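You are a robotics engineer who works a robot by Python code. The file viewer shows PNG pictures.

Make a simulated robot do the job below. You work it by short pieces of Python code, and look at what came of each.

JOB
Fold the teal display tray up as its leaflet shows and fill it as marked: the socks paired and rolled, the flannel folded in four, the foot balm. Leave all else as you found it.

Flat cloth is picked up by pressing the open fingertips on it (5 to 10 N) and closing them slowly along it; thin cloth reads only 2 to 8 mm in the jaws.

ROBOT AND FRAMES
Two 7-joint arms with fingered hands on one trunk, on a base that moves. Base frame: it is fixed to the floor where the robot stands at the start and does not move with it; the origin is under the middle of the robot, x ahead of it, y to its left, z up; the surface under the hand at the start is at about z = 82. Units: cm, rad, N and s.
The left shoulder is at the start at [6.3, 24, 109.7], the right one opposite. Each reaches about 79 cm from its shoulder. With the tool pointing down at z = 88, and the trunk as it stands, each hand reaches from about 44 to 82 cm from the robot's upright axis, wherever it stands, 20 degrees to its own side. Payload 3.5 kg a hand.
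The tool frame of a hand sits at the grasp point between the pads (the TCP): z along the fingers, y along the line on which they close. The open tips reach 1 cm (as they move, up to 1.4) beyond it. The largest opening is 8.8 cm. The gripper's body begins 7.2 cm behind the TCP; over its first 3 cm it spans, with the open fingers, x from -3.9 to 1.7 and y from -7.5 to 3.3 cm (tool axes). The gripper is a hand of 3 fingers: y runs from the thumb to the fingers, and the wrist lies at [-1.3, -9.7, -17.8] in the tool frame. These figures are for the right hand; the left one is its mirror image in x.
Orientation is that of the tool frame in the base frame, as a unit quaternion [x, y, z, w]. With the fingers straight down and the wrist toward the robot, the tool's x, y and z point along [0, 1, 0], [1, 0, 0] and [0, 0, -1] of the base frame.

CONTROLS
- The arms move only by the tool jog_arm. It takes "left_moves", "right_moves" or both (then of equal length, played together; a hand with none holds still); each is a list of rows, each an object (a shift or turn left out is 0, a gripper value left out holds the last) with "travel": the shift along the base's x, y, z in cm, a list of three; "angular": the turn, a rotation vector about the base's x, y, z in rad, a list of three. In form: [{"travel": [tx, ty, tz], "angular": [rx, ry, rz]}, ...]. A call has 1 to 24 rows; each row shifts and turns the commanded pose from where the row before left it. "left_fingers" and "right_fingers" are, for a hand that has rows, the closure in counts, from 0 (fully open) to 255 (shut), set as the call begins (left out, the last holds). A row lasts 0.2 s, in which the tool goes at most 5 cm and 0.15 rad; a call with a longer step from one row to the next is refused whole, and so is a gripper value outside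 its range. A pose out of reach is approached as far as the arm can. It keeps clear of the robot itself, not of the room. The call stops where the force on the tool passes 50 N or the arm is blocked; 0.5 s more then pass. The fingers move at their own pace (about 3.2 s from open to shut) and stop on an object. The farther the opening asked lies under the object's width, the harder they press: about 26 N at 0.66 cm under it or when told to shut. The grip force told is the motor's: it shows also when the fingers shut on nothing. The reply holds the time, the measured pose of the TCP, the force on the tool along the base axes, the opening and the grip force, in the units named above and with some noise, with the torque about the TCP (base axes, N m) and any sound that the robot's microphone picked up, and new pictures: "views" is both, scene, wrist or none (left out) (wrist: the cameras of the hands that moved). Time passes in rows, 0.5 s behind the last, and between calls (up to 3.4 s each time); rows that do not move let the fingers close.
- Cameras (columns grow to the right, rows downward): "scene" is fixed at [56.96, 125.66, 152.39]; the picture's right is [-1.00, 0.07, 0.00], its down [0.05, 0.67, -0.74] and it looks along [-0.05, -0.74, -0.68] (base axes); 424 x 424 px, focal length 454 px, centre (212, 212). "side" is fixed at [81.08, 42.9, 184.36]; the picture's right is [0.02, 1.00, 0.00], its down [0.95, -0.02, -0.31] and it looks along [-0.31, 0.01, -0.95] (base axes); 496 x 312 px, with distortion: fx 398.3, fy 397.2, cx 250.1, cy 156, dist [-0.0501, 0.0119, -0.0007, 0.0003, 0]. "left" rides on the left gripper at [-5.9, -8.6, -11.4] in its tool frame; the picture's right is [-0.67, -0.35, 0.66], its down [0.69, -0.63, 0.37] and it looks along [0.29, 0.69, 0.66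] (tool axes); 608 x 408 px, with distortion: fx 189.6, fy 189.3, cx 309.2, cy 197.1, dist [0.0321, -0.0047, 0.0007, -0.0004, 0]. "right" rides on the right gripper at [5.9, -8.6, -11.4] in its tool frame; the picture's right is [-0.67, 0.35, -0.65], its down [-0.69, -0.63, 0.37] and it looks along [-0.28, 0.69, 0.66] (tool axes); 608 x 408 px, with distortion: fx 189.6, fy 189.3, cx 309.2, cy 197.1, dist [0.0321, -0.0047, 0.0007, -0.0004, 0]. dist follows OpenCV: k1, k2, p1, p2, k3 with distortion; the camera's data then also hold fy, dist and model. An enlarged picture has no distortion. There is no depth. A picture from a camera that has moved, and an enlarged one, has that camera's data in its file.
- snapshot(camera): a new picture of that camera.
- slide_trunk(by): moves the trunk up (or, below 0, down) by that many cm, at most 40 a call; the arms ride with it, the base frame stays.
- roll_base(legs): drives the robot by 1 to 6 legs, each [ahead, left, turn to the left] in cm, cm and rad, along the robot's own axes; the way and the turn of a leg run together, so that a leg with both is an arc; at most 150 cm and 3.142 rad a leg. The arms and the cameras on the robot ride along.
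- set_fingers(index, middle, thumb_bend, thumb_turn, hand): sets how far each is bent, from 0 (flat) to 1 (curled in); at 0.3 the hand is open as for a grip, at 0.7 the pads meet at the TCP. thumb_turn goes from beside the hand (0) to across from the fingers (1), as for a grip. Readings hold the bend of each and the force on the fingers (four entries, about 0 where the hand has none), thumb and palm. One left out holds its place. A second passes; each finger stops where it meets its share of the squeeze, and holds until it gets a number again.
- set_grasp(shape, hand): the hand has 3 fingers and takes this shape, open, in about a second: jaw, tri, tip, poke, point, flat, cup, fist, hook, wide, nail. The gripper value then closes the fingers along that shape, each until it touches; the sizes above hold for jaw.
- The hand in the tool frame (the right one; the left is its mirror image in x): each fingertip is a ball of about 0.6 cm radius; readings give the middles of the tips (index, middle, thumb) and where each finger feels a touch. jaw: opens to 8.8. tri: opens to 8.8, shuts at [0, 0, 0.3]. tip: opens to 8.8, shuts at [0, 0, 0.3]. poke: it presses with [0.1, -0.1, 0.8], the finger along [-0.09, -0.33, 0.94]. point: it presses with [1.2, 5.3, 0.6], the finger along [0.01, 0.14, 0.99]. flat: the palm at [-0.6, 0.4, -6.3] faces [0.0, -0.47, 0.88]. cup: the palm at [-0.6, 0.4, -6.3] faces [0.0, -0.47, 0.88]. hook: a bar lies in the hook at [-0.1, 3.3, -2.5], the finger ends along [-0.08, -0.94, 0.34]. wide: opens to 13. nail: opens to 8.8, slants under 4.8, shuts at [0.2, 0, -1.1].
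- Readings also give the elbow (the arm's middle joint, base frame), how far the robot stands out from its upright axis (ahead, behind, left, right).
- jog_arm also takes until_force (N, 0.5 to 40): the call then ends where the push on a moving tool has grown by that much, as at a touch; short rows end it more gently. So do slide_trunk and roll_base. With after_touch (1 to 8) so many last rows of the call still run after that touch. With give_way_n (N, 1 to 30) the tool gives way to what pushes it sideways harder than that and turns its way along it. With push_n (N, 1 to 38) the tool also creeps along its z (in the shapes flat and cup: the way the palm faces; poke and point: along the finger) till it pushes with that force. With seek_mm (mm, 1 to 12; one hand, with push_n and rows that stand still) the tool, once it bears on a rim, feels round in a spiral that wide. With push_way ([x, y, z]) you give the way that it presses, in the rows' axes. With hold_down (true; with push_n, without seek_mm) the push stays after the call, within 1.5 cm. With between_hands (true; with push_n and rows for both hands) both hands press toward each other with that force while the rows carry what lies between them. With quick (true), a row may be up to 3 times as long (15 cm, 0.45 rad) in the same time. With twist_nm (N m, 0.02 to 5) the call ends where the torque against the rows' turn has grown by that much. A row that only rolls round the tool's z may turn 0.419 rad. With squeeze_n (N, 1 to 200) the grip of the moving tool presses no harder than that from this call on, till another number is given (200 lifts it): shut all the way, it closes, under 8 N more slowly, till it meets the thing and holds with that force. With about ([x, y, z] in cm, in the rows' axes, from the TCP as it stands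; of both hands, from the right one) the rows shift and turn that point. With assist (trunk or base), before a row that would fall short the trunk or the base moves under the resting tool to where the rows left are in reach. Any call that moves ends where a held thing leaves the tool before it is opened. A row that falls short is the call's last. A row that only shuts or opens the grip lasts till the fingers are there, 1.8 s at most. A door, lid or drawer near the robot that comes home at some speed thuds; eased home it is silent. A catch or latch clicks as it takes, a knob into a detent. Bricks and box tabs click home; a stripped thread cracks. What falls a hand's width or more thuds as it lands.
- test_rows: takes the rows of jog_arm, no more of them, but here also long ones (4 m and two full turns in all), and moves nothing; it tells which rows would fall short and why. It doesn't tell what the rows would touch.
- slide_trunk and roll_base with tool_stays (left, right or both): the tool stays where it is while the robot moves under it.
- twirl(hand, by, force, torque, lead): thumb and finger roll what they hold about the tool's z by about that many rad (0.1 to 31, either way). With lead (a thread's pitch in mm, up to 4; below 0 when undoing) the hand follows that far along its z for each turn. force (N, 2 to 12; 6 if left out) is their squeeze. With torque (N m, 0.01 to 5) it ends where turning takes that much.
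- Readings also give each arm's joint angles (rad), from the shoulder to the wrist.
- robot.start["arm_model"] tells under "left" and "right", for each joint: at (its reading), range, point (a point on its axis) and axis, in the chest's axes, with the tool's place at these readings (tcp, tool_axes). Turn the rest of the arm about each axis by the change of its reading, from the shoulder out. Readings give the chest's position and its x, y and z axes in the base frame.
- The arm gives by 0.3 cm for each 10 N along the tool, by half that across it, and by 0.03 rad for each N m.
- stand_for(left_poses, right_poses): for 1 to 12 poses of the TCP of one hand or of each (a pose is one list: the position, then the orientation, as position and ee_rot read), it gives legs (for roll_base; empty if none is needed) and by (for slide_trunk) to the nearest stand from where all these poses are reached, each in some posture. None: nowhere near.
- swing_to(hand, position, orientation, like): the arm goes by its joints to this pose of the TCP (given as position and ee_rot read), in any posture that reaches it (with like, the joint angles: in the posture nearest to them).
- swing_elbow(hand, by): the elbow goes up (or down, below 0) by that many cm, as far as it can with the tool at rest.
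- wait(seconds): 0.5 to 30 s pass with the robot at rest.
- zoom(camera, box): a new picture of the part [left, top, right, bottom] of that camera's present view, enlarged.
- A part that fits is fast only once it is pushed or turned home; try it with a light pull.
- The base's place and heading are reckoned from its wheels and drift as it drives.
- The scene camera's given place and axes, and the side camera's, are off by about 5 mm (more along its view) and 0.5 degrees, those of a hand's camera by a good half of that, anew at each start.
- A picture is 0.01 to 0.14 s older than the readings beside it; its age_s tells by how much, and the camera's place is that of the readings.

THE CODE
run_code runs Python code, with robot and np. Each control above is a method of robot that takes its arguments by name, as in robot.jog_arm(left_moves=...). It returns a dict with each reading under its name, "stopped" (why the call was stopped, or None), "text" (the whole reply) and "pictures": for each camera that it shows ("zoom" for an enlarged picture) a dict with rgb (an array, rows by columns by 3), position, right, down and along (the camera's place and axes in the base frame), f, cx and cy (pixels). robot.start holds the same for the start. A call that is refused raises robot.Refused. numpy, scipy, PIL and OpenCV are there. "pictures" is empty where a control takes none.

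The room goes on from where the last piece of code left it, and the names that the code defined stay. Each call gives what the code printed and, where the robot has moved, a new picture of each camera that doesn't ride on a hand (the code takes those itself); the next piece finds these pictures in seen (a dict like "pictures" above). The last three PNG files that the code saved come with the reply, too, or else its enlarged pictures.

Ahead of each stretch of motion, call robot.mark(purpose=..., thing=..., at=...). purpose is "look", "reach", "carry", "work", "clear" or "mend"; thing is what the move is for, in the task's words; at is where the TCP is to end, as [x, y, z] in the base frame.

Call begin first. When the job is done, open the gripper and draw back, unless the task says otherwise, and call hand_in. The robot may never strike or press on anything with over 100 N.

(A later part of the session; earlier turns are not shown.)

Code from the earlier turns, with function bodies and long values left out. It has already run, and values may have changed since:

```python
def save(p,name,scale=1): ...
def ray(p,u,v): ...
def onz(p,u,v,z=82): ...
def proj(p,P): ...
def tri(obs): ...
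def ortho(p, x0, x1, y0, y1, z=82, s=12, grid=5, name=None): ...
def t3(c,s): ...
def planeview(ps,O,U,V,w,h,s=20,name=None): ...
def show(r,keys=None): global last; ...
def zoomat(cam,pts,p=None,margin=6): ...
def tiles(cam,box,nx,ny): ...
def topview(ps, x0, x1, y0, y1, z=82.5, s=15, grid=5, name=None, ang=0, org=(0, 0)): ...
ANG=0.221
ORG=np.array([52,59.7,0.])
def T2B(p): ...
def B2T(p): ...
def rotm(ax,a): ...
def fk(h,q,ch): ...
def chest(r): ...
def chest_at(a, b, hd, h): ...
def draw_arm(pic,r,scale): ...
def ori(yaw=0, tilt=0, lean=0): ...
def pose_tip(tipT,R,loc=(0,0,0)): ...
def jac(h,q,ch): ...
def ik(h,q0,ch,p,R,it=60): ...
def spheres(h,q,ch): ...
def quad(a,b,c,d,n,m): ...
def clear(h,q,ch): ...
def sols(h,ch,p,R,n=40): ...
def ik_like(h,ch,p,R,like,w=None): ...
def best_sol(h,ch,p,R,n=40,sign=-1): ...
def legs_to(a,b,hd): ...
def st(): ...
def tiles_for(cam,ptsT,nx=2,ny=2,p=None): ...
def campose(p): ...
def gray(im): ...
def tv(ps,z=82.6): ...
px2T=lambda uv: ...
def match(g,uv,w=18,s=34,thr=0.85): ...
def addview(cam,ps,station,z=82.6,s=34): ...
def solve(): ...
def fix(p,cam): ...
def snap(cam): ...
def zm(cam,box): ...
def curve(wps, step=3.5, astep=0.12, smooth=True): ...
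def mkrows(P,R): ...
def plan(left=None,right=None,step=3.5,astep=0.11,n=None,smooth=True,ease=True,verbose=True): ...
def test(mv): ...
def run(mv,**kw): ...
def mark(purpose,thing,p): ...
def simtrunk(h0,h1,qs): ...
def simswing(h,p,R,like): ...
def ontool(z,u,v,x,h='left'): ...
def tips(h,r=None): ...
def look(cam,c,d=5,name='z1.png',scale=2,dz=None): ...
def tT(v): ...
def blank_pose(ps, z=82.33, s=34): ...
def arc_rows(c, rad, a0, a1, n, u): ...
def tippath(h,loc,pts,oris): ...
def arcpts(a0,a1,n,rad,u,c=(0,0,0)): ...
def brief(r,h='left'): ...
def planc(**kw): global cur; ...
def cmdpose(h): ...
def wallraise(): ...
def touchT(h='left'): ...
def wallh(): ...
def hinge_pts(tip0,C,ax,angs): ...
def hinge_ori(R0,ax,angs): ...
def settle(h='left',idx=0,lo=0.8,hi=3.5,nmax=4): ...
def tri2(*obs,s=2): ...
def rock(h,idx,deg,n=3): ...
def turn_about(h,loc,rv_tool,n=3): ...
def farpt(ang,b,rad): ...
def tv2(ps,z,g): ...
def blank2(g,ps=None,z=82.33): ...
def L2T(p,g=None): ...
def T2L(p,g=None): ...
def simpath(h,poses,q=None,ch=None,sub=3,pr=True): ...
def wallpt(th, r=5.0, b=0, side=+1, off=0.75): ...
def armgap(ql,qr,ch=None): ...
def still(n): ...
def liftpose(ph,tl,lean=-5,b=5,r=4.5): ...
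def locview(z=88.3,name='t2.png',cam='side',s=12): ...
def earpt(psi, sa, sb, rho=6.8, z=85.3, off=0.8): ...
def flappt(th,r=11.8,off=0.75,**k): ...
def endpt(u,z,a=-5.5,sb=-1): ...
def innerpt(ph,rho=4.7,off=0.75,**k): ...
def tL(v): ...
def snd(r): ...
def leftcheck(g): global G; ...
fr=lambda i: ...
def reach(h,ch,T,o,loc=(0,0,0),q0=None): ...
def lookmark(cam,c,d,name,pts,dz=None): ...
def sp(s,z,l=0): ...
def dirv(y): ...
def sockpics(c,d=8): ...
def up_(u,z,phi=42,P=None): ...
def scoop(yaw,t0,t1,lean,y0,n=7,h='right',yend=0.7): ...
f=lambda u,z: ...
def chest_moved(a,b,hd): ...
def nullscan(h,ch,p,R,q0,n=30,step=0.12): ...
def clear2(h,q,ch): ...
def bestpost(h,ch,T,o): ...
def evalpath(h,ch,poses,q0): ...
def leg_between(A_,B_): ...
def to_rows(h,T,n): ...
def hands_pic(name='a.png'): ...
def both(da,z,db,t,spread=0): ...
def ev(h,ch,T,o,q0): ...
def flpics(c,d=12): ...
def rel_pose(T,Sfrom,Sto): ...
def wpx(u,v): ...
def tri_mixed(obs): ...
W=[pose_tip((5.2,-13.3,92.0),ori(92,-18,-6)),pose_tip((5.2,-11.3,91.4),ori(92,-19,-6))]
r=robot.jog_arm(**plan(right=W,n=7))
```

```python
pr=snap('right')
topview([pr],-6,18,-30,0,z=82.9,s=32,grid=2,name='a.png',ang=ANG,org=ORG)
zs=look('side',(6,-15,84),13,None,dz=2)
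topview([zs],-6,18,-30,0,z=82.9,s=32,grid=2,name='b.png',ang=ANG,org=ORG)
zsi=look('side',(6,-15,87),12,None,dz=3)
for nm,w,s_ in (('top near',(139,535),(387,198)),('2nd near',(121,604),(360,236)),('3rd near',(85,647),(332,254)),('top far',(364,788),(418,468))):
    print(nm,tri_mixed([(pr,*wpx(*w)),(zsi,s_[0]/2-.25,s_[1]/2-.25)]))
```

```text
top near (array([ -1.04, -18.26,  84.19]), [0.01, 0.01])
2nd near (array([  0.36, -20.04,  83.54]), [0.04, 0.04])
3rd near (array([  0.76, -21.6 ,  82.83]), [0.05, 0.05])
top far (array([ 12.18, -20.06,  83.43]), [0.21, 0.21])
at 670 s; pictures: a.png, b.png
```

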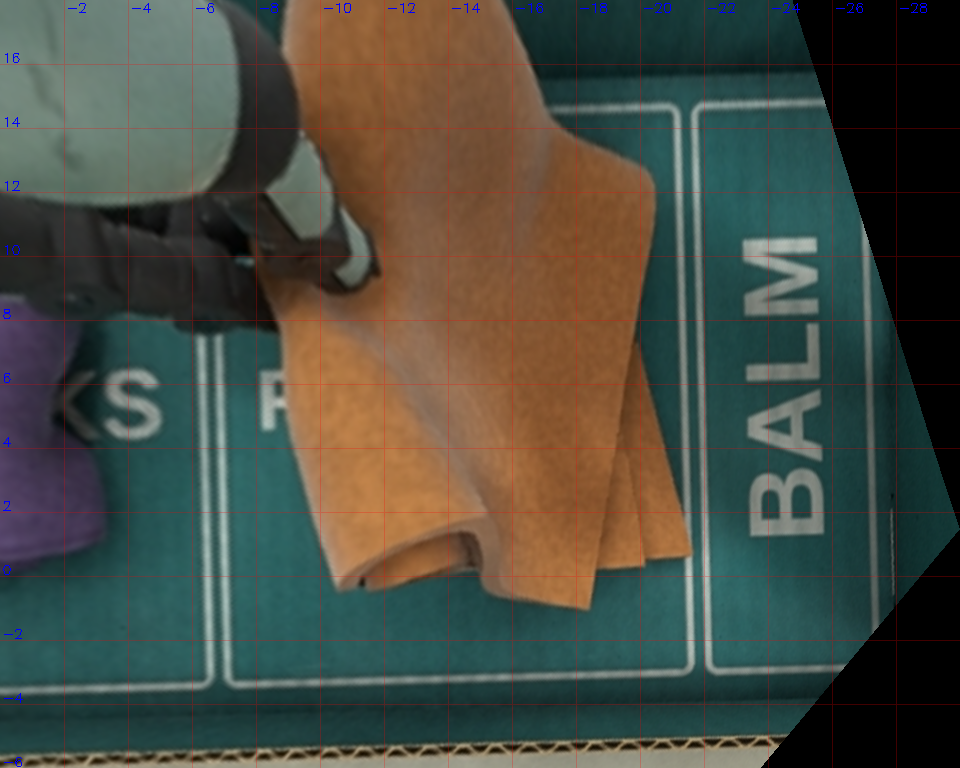

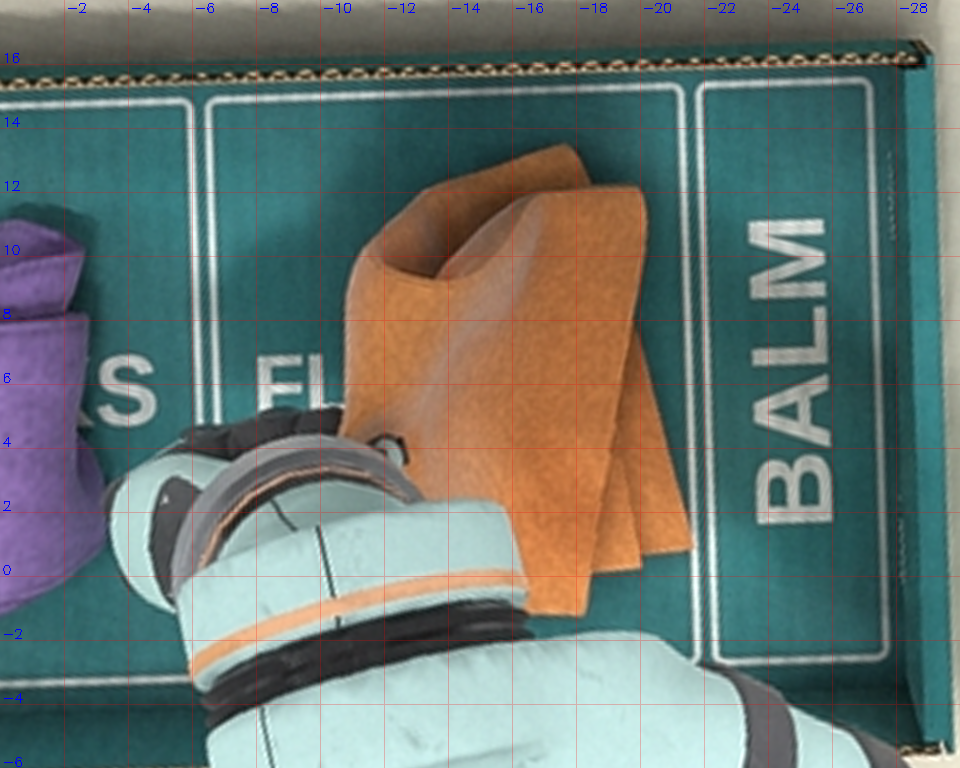

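```python
W=[pose_tip((5.6,-10.1,88.7),ori(92,-20,-6)),pose_tip((5.9,-9.3,86.0),ori(92,-21,-6))]
m=plan(right=W,n=8);print(robot.test_rows(**m)['text'][:50])
r=robot.jog_arm(**m);brief(r,'right');print(B2T(r['right_position']))
def flviews():
    pr=snap('right')
    topview([pr],-6,18,-30,0,z=83.2,s=32,grid=2,name='c.png',ang=ANG,org=ORG)
    zs=look('side',(6,-15,84),13,None,dz=2)
    topview([zs],-6,18,-30,0,z=83.2,s=32,grid=2,name='b.png',ang=ANG,org=ORG)
    look('scene',(6,-14,85),9,'a.png',dz=4)
flviews()
```

```text
sim right 8 rows; worst (4.4, 'upper', 'stand', 8) margin 0.71 err 0.02 q [ 1.8   0.39 -0.76  0.74  1.84 -1.91 -0.1 ] elb [-13.22 -32.91  99.97]
every row is in reach
right fingertips at the last
t 672.2 None tip [ 5.4  -9.33 85.72] [  5.95 -10.78  86.25] F [-0.29  0.99 -2.4 ] ff [0.1, 0.1, 0.1, 0.1, 0.0, 0.0] touch None ft [0.51, 0.03, 0.27] otherF [ 0.31 -0.89 -1.9 ] []
[ 5.88 -9.22 86.03]
at 672 s; pictures: scene, side, c.png, b.png, a.png
```

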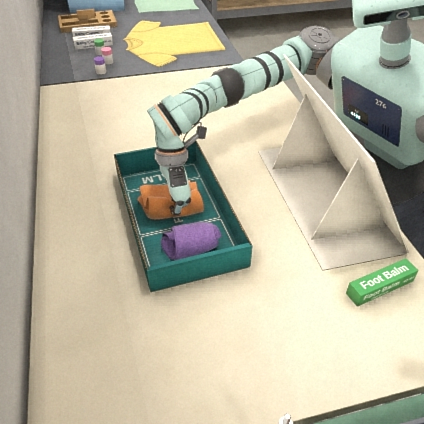

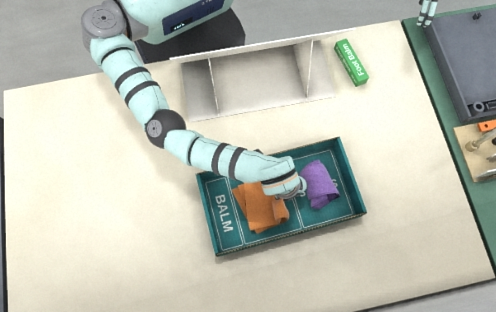

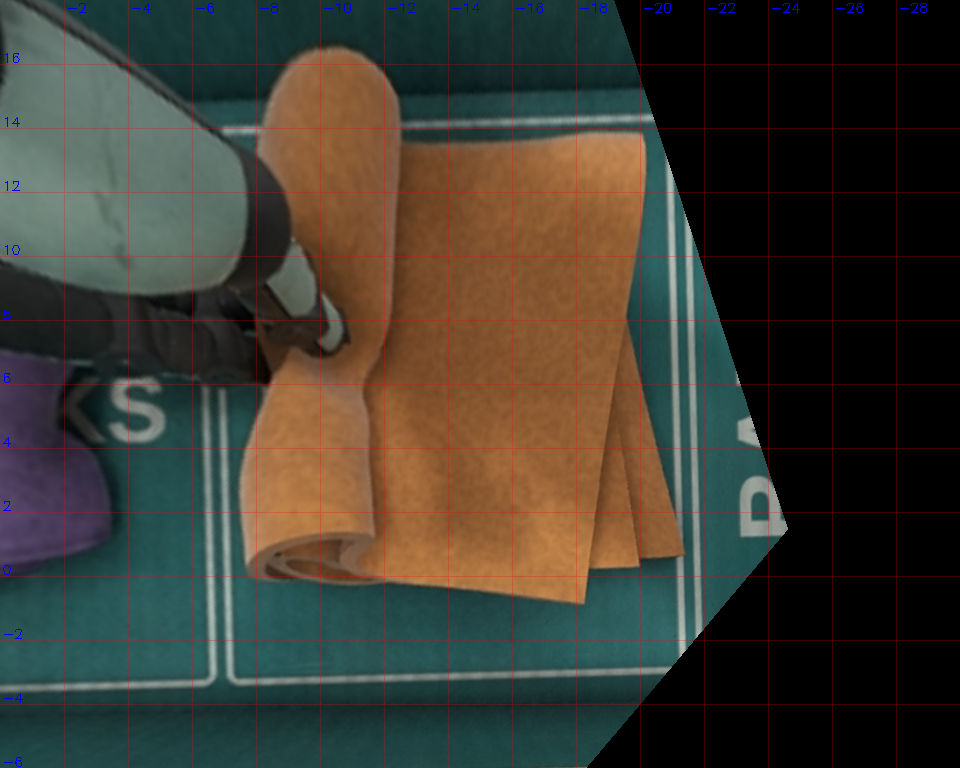

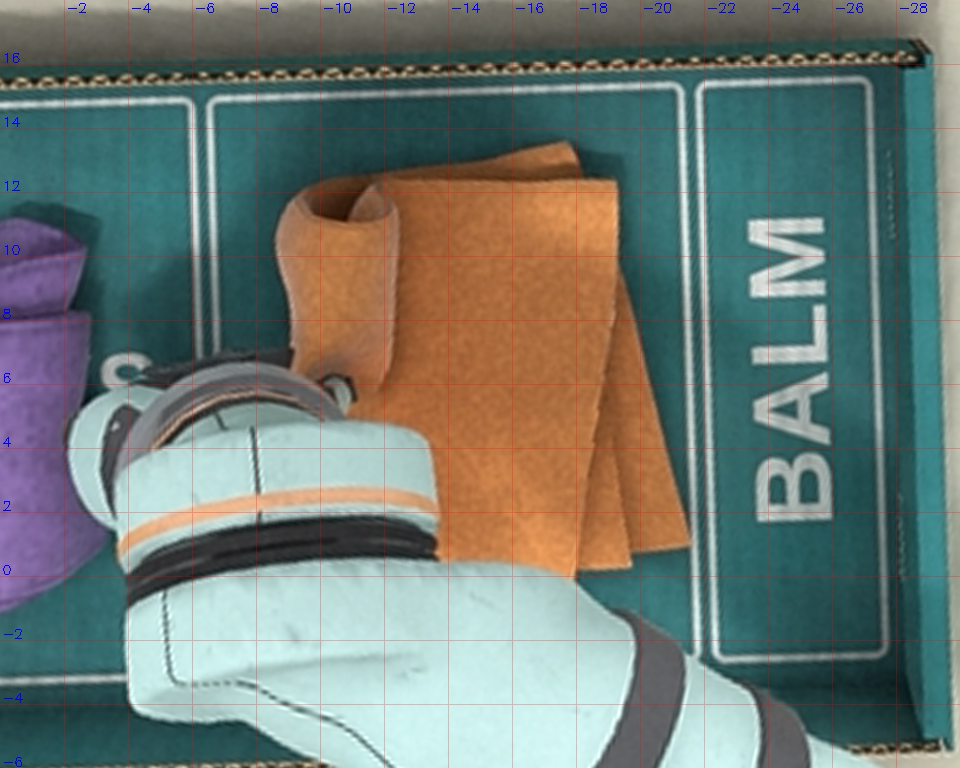

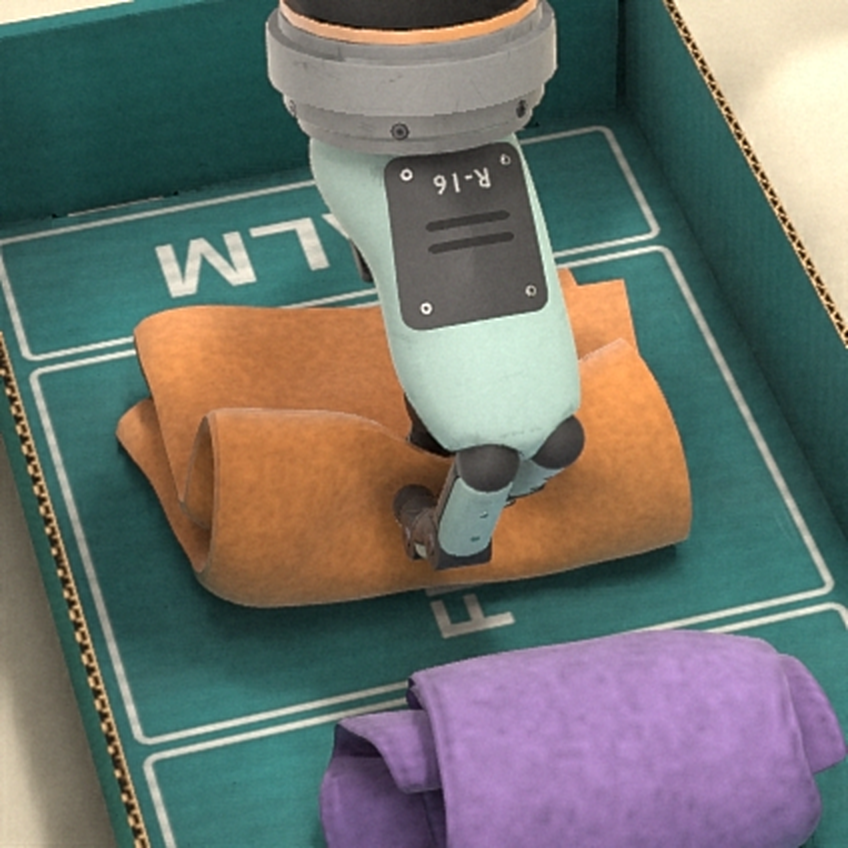

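```python
pts=[(-11.5,91.3,-18),(-16.5,97,-10),(-22.5,103,-3),(-30.5,104,0),(-35,101,-3),(-33.5,97.8,-12),(-28,95.8,-22),(-22.5,92.6,-31)]
W=[pose_tip((5.7,b,z),ori(90,t,-8)) for b,z,t in pts]
W2=[pose_tip((5.7,b,z),ori(90,t,-10)) for b,z,t in [(-17,89.5,-37),(-12.5,88.2,-38),(-10,86.8,-33)]]
m=plan(right=W+W2,n=24,verbose=True);print(robot.test_rows(**m)['text'][:200])
mark('mend','flannel',T2B((5.7,-10,86.5)))
r=robot.jog_arm(**plan(right=W[:5],n=20));brief(r,'right')
flpics((6,-32,94),11)
```

```text
sim right 24 rows; worst (2.0, 'upper', 'stand', 24) margin 0.40 err 0.01 q [ 1.89  0.31 -0.85  0.62  1.8  -2.03 -0.05] elb [-14.52 -29.84 101.86]
every row is in reach
right fingertips at the last pose, as now bent (base frame): [[59.4, 50.9, 86.4], [60.7, 51.3, 86.7], [60.2, 49.8, 87.3]]
 sim right 20 rows; worst (4.7, 'upper', 'stand', 1) margin 0.41 err 0.01 q [ 1.55  1.15 -0.4   1.32  2.45 -2.16 -0.  ] elb [-14.37 -56.68 102.1 ]
t 676.6 None tip [  5.15 -35.15 100.68] [  5.6  -36.53 100.84] F [-0.26  0.67 -3.6 ] ff [0.1, 0.1, 0.0, 0.0, 0.1, 0.1] touch None ft [0.51, 0.03, 0.27] otherF [-0.2   0.04 -1.9 ] []
at 678 s; pictures: scene, side, c.png, a.png, b.png
```

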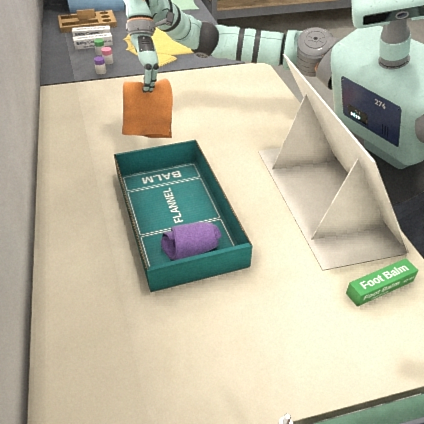

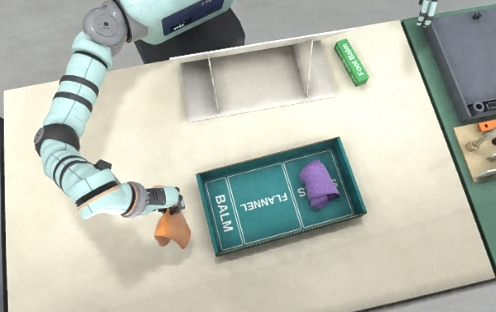

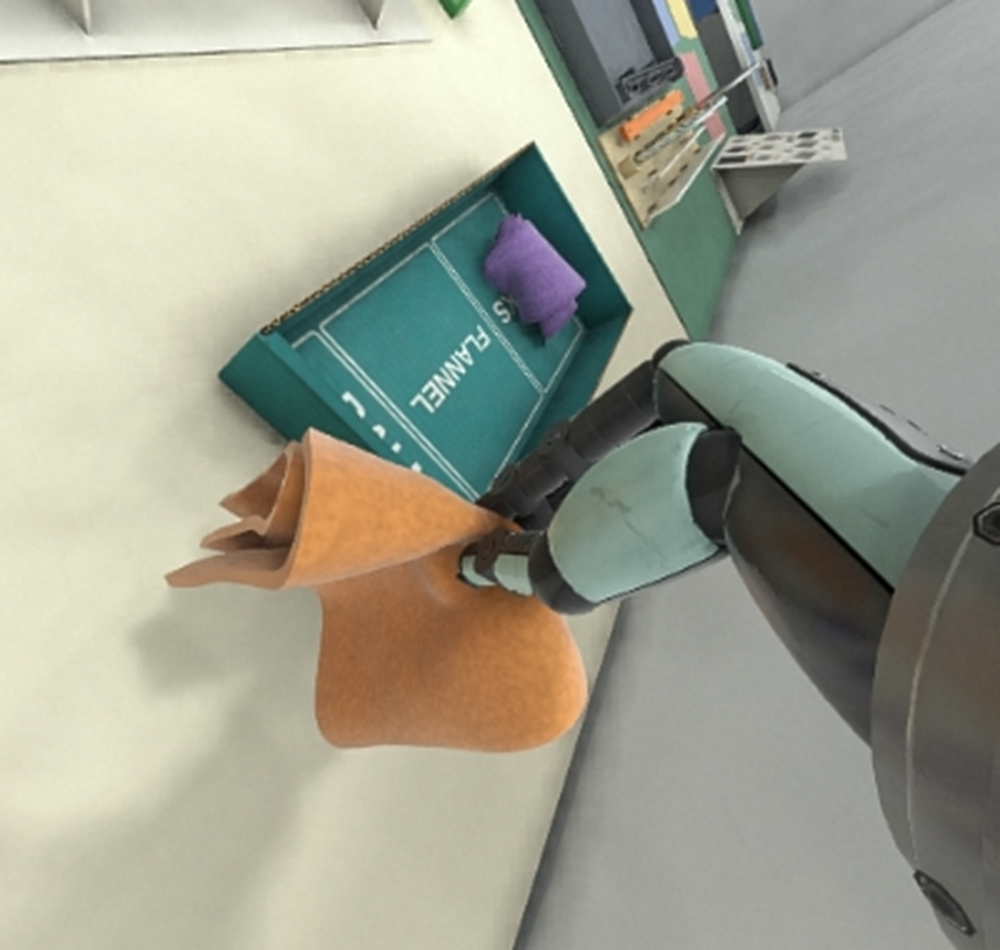

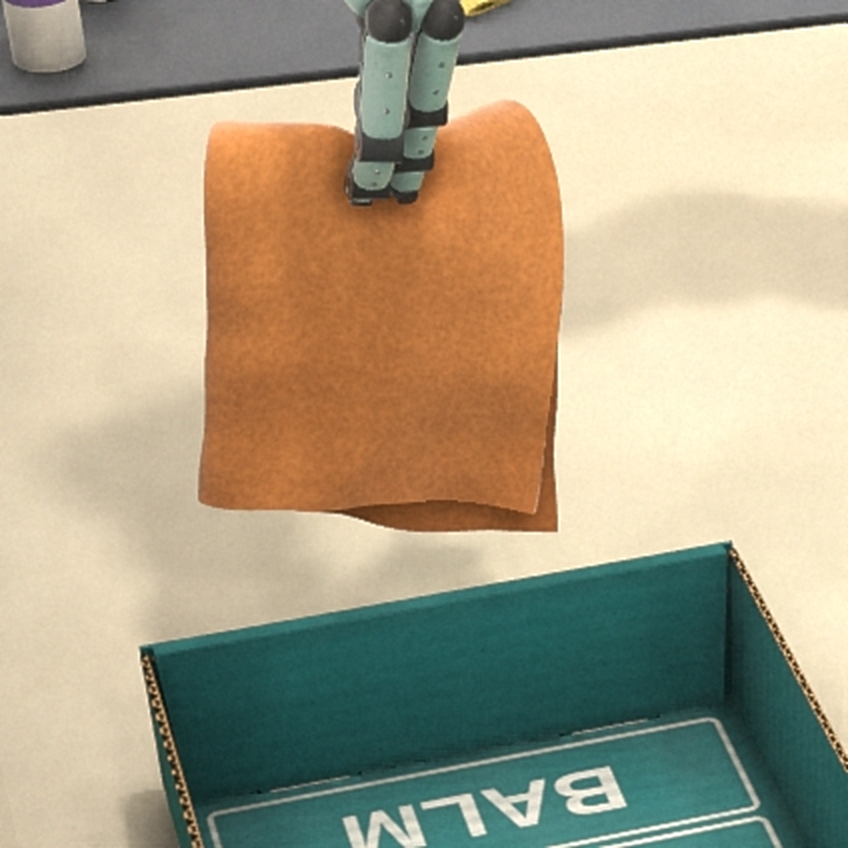

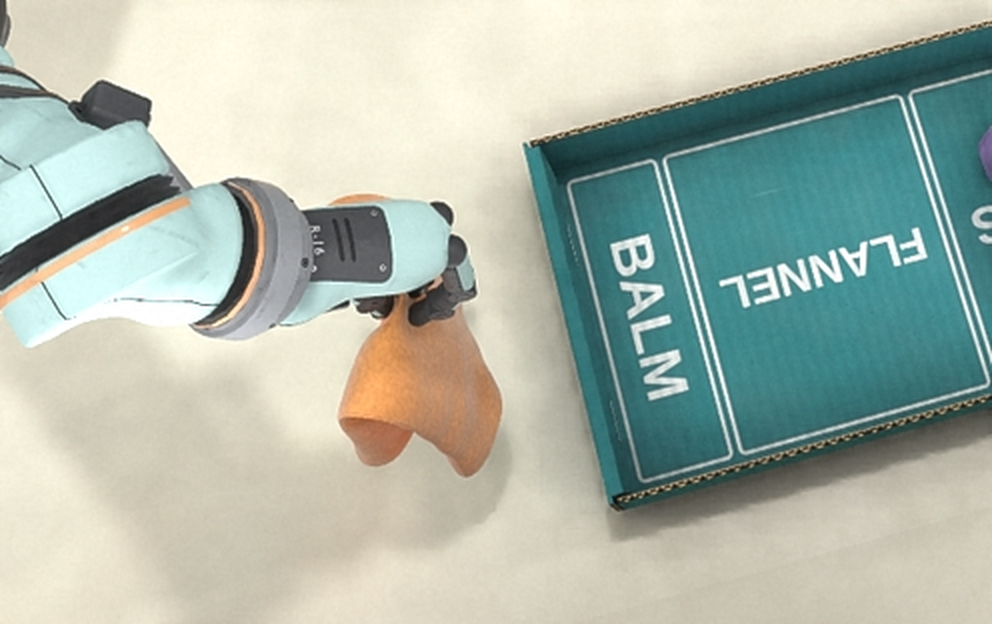

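```python
mark('carry','flannel',T2B((5.7,-10,86.5)))
r=robot.jog_arm(**plan(right=W[5:],n=13));brief(r,'right');print(B2T(r['right_position']))
flpics((6,-27,90),10)
```

```text
sim right 13 rows; worst (9.6, 'palm', 'tray', 9) margin 0.42 err 0.01 q [ 1.78  0.74 -0.81  1.15  2.18 -2.31  0.22] elb [-11.29 -43.08 102.38]
t 680.8 None tip [  5.35 -22.55  92.36] [  5.85 -23.89  93.06] F [-2.16 -0.03 -2.2 ] ff [0.1, 0.0, 0.1, 0.1, 0.0, 0.0] touch None ft [0.46, 0.03, 0.24] otherF [-0.24 -0.15 -1.9 ] []
[  5.78 -22.42  92.64]
at 681 s; pictures: scene, side, c.png, a.png, b.png
```

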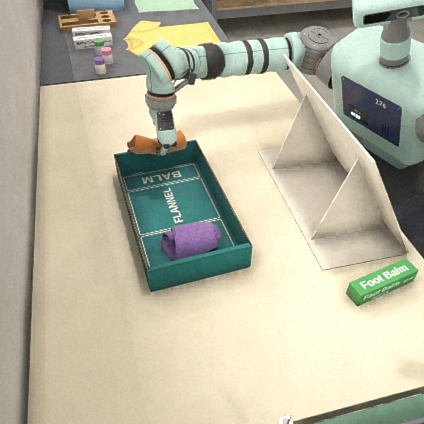

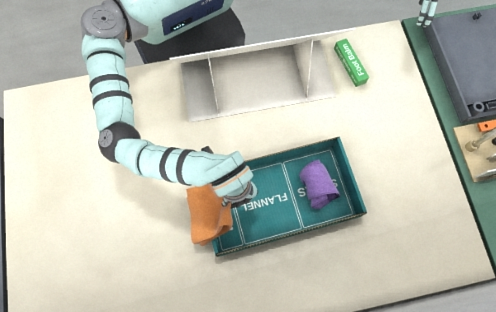

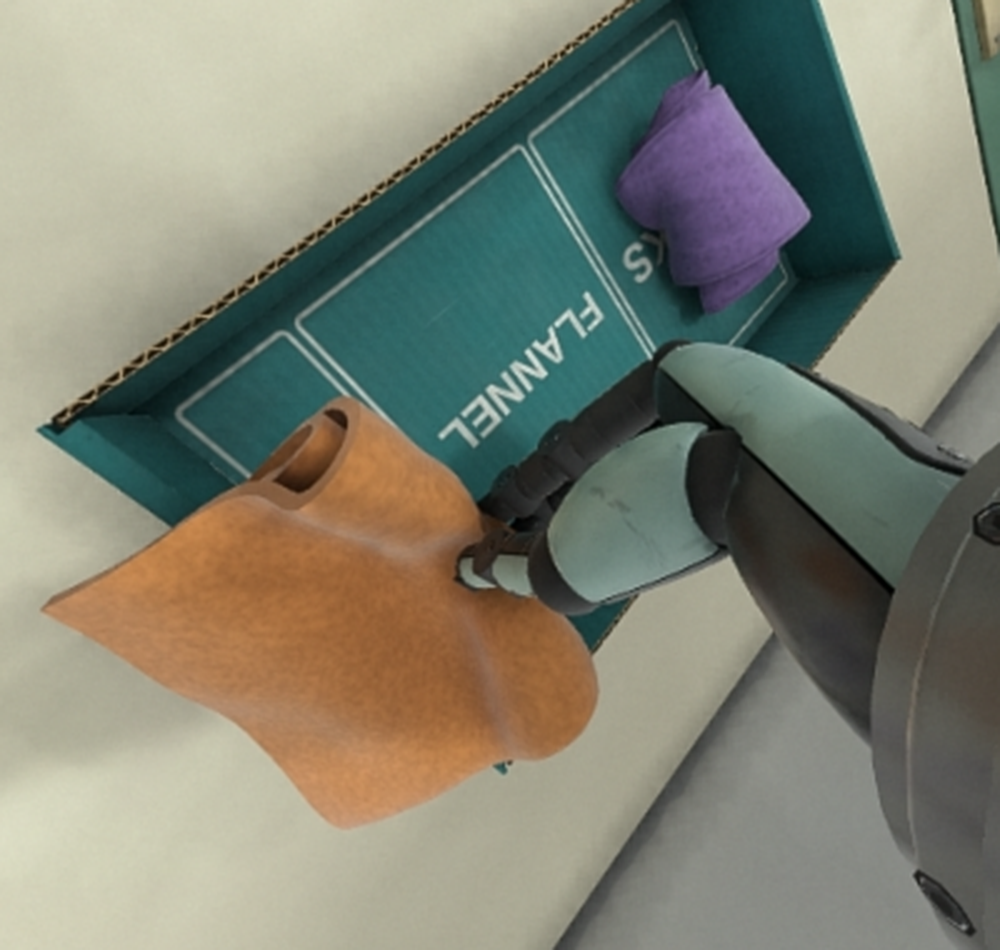

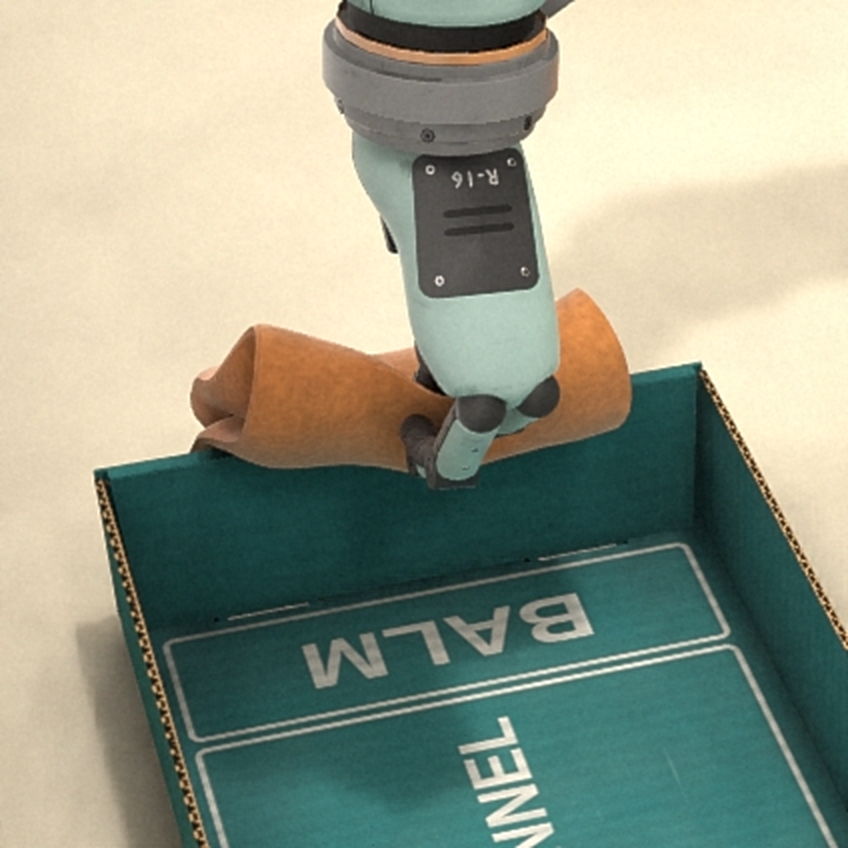

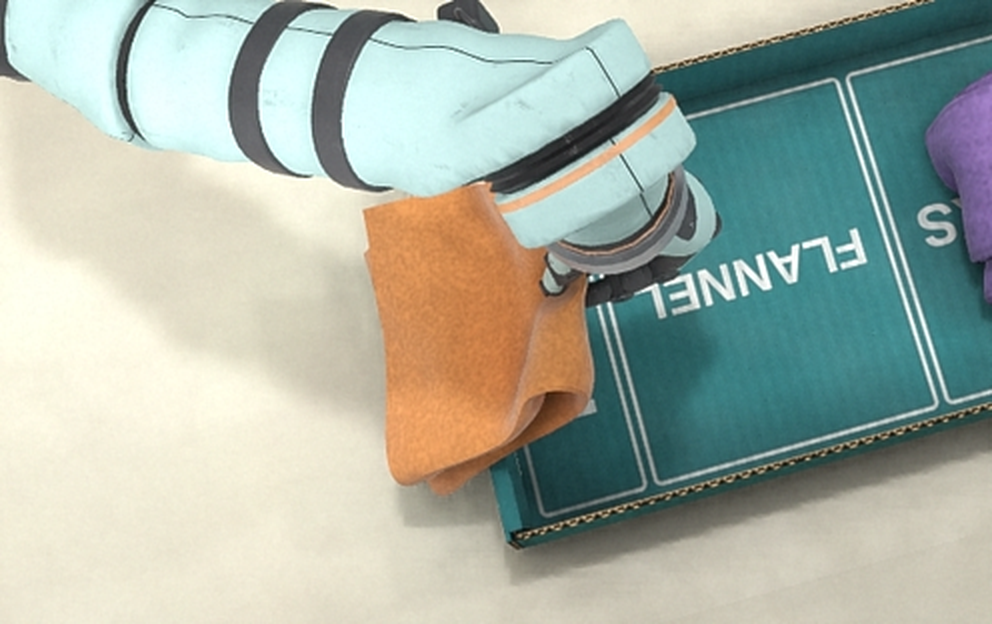

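```python
W=[pose_tip((5.7,b,z),ori(90,t,-10)) for b,z,t in [(-17.5,89.8,-35),(-13.2,88.2,-34)]]
r=robot.jog_arm(**plan(right=W,n=12));brief(r,'right');print(B2T(r['right_position']))
flviews()
```

```text
sim right 12 rows; worst (4.4, 'upper', 'stand', 12) margin 0.55 err 0.02 q [ 1.84  0.42 -0.83  0.82  1.88 -2.16  0.07] elb [-13.06 -33.35 101.34]
t 683.7 None tip [  5.3  -13.28  87.86] [  5.81 -14.56  88.66] F [-1.11  0.56 -2.  ] ff [0.1, 0.0, 0.0, 0.0, 0.0, 0.0] touch None ft [0.46, 0.03, 0.24] otherF [-0.24 -0.15 -2.2 ] []
[  5.71 -13.12  88.14]
at 684 s; pictures: scene, side, c.png, b.png, a.png
```

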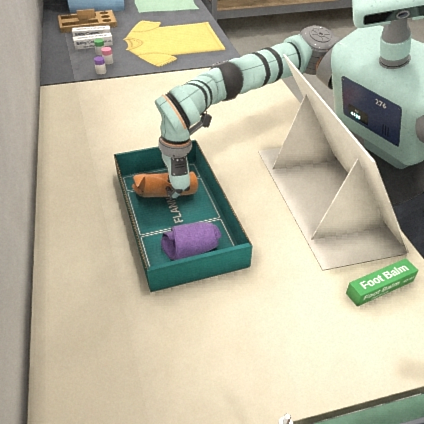

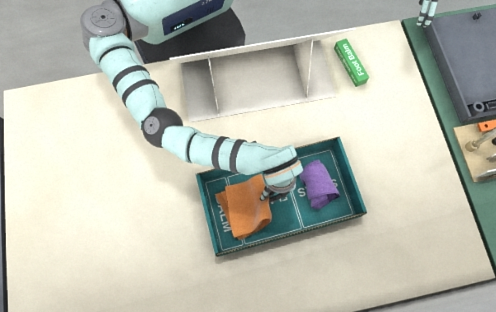

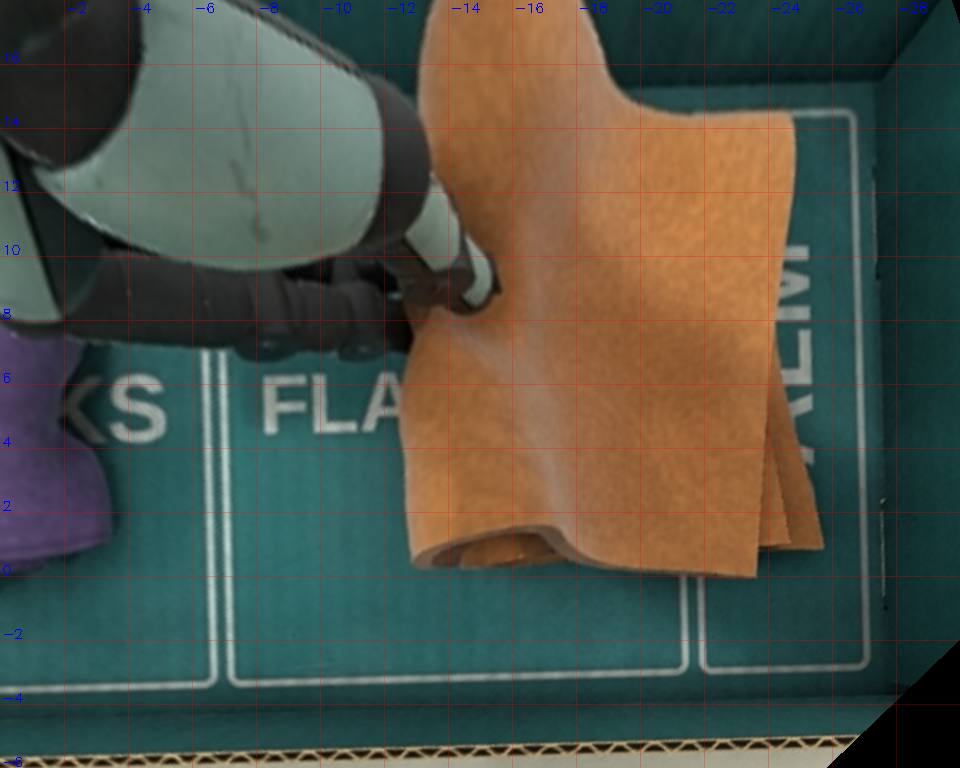

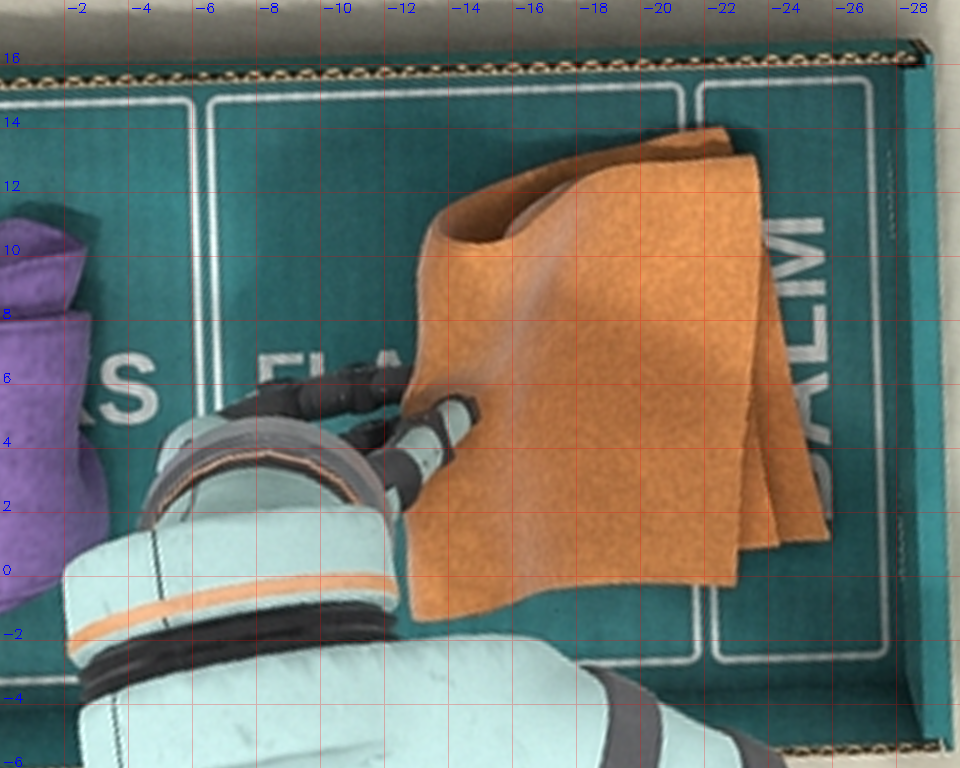

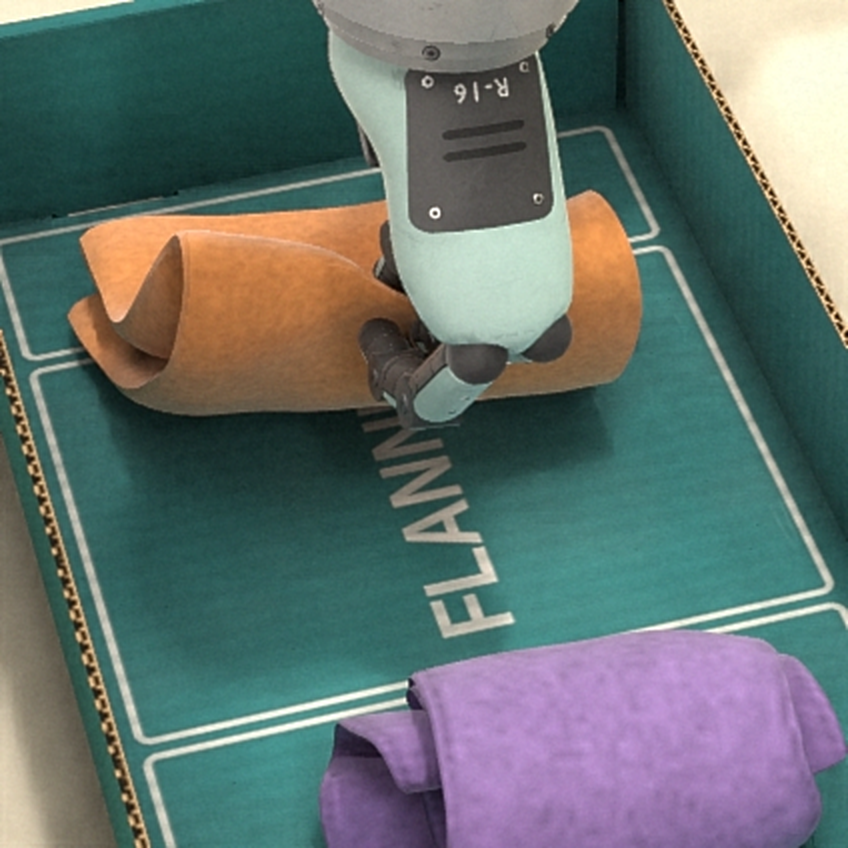

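```python
W=[pose_tip((5.4,-11.0,87.4),ori(90,-31,-12)),pose_tip((5.1,-8.9,86.4),ori(90,-26,-14))]
m=plan(right=W,n=8)
r=robot.jog_arm(**m);brief(r,'right');print(B2T(r['right_position']));st()
flviews()
```

```text
sim right 8 rows; worst (4.2, 'upper', 'stand', 1) margin 0.72 err 0.01 q [ 1.78  0.4  -0.81  0.91  1.75 -1.94  0.01] elb [-13.13 -33.26  99.51]
t 685.9 None tip [ 4.72 -9.08 86.08] [  5.16 -10.46  86.84] F [-2.01  0.66 -2.6 ] ff [0.1, 0.0, 0.0, 0.0, 0.0, 0.0] touch None ft [0.46, 0.03, 0.24] otherF [-0.48 -0.3  -2.4 ] []
[ 5.11 -8.96 86.4 ]
 robot T [-60.8  -25.29] 0.294 trunk [-10.0, 35.5]
  left T [-28.23  35.17 101.04] q [ 0.43  1.52  0.63  1.53  2.53 -1.96  0.06] elbT [-59.76  31.45  99.4 ] (18.2, 'upper', 'table')
  right T [ 5.11 -8.96 86.4 ] q [ 1.77  0.41 -0.81  0.94  1.75 -1.95  0.03] elbT [-13.21 -33.72  99.3 ] (4.9, 'upper', 'stand')
at 686 s; pictures: scene, side, c.png, b.png, a.png
```

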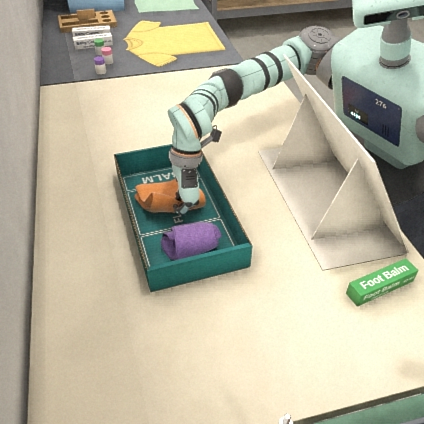

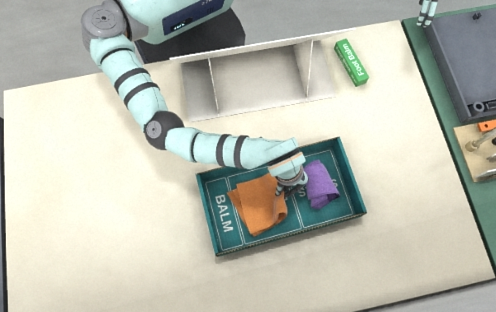

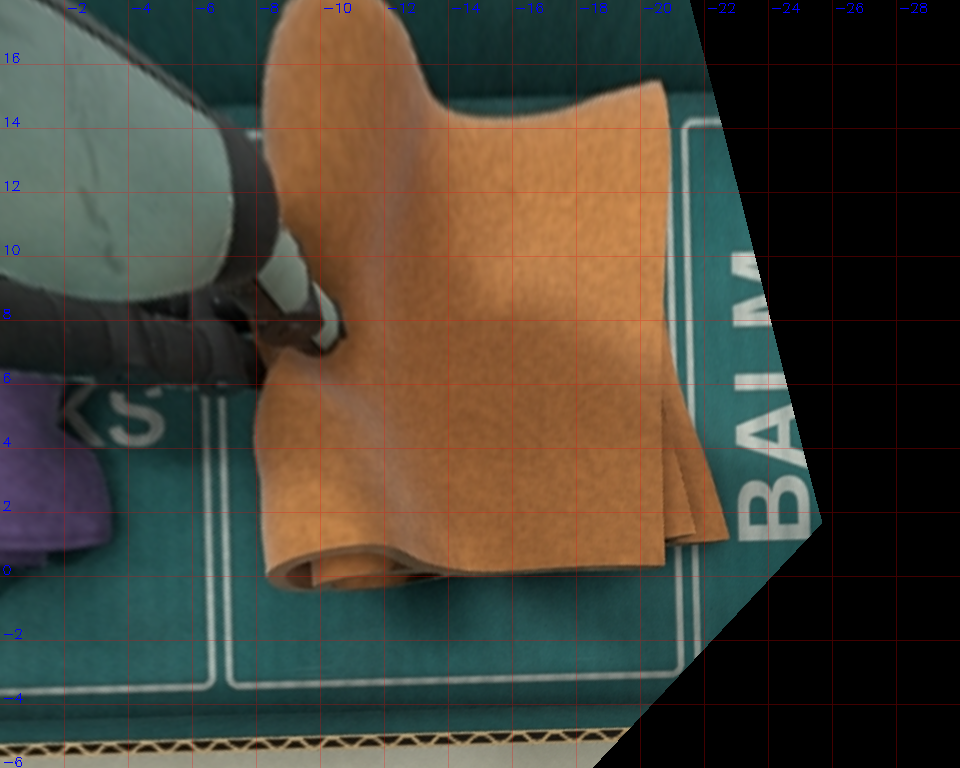

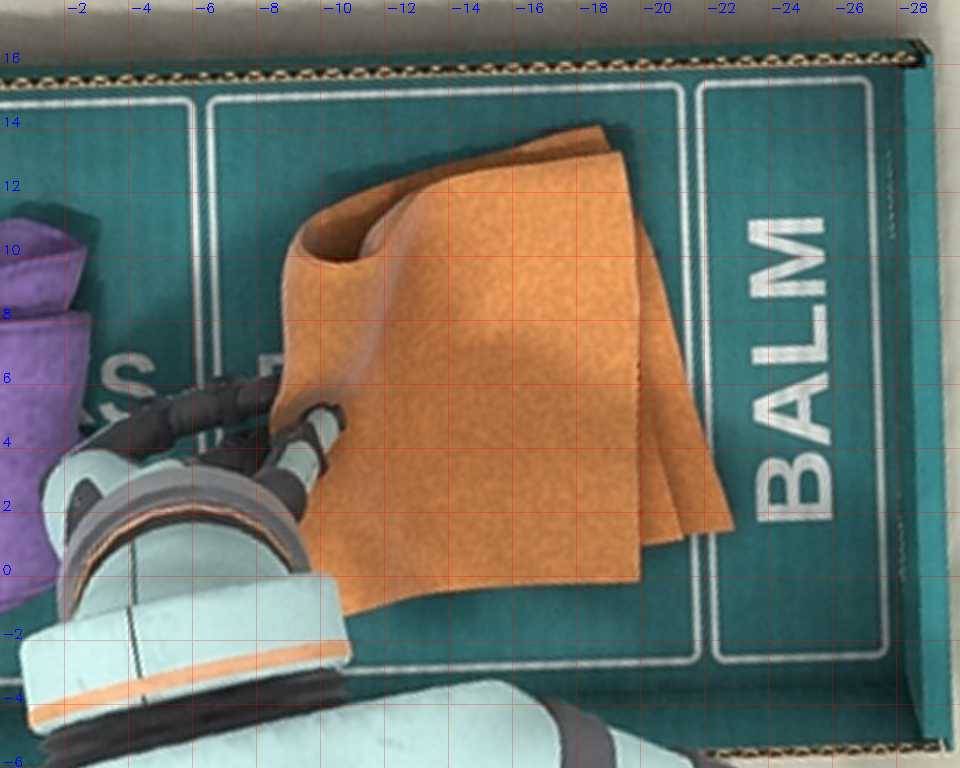

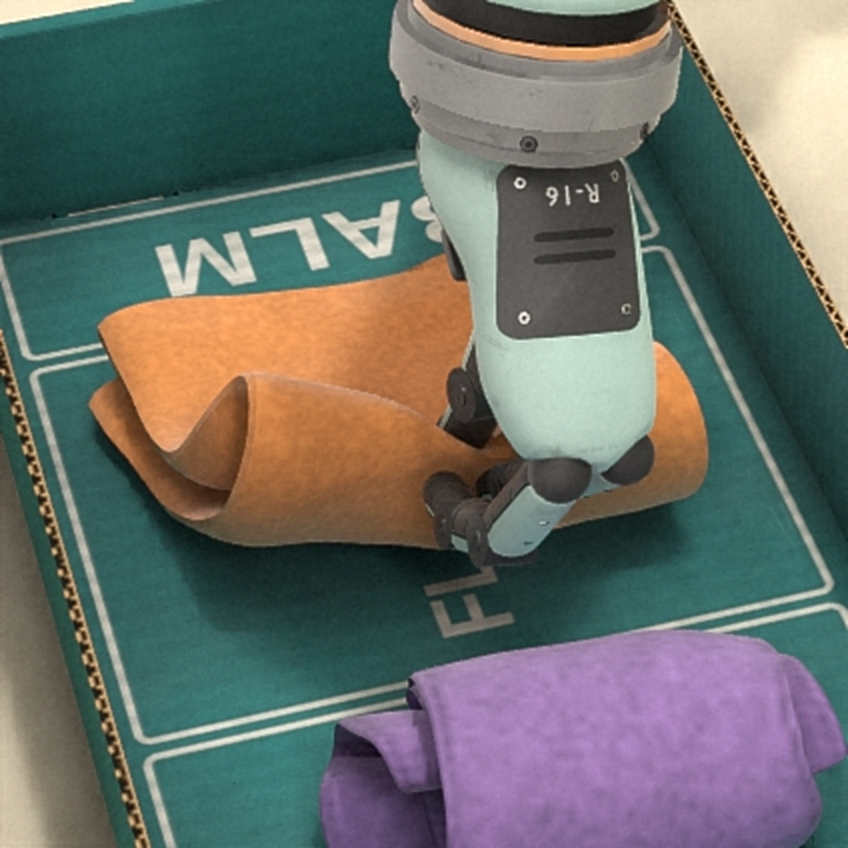

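```python
import inspect
st()
flviews()
```

```text
 robot T [-60.8  -25.29] 0.294 trunk [-10.0, 35.5]
  left T [-28.23  35.17 101.04] q [ 0.43  1.52  0.63  1.53  2.53 -1.96  0.06] elbT [-59.76  31.45  99.4 ] (18.2, 'upper', 'table')
  right T [ 5.11 -8.96 86.4 ] q [ 1.77  0.41 -0.81  0.94  1.75 -1.95  0.03] elbT [-13.21 -33.72  99.3 ] (4.9, 'upper', 'stand')
at 686 s; pictures: c.png, b.png, a.png
```

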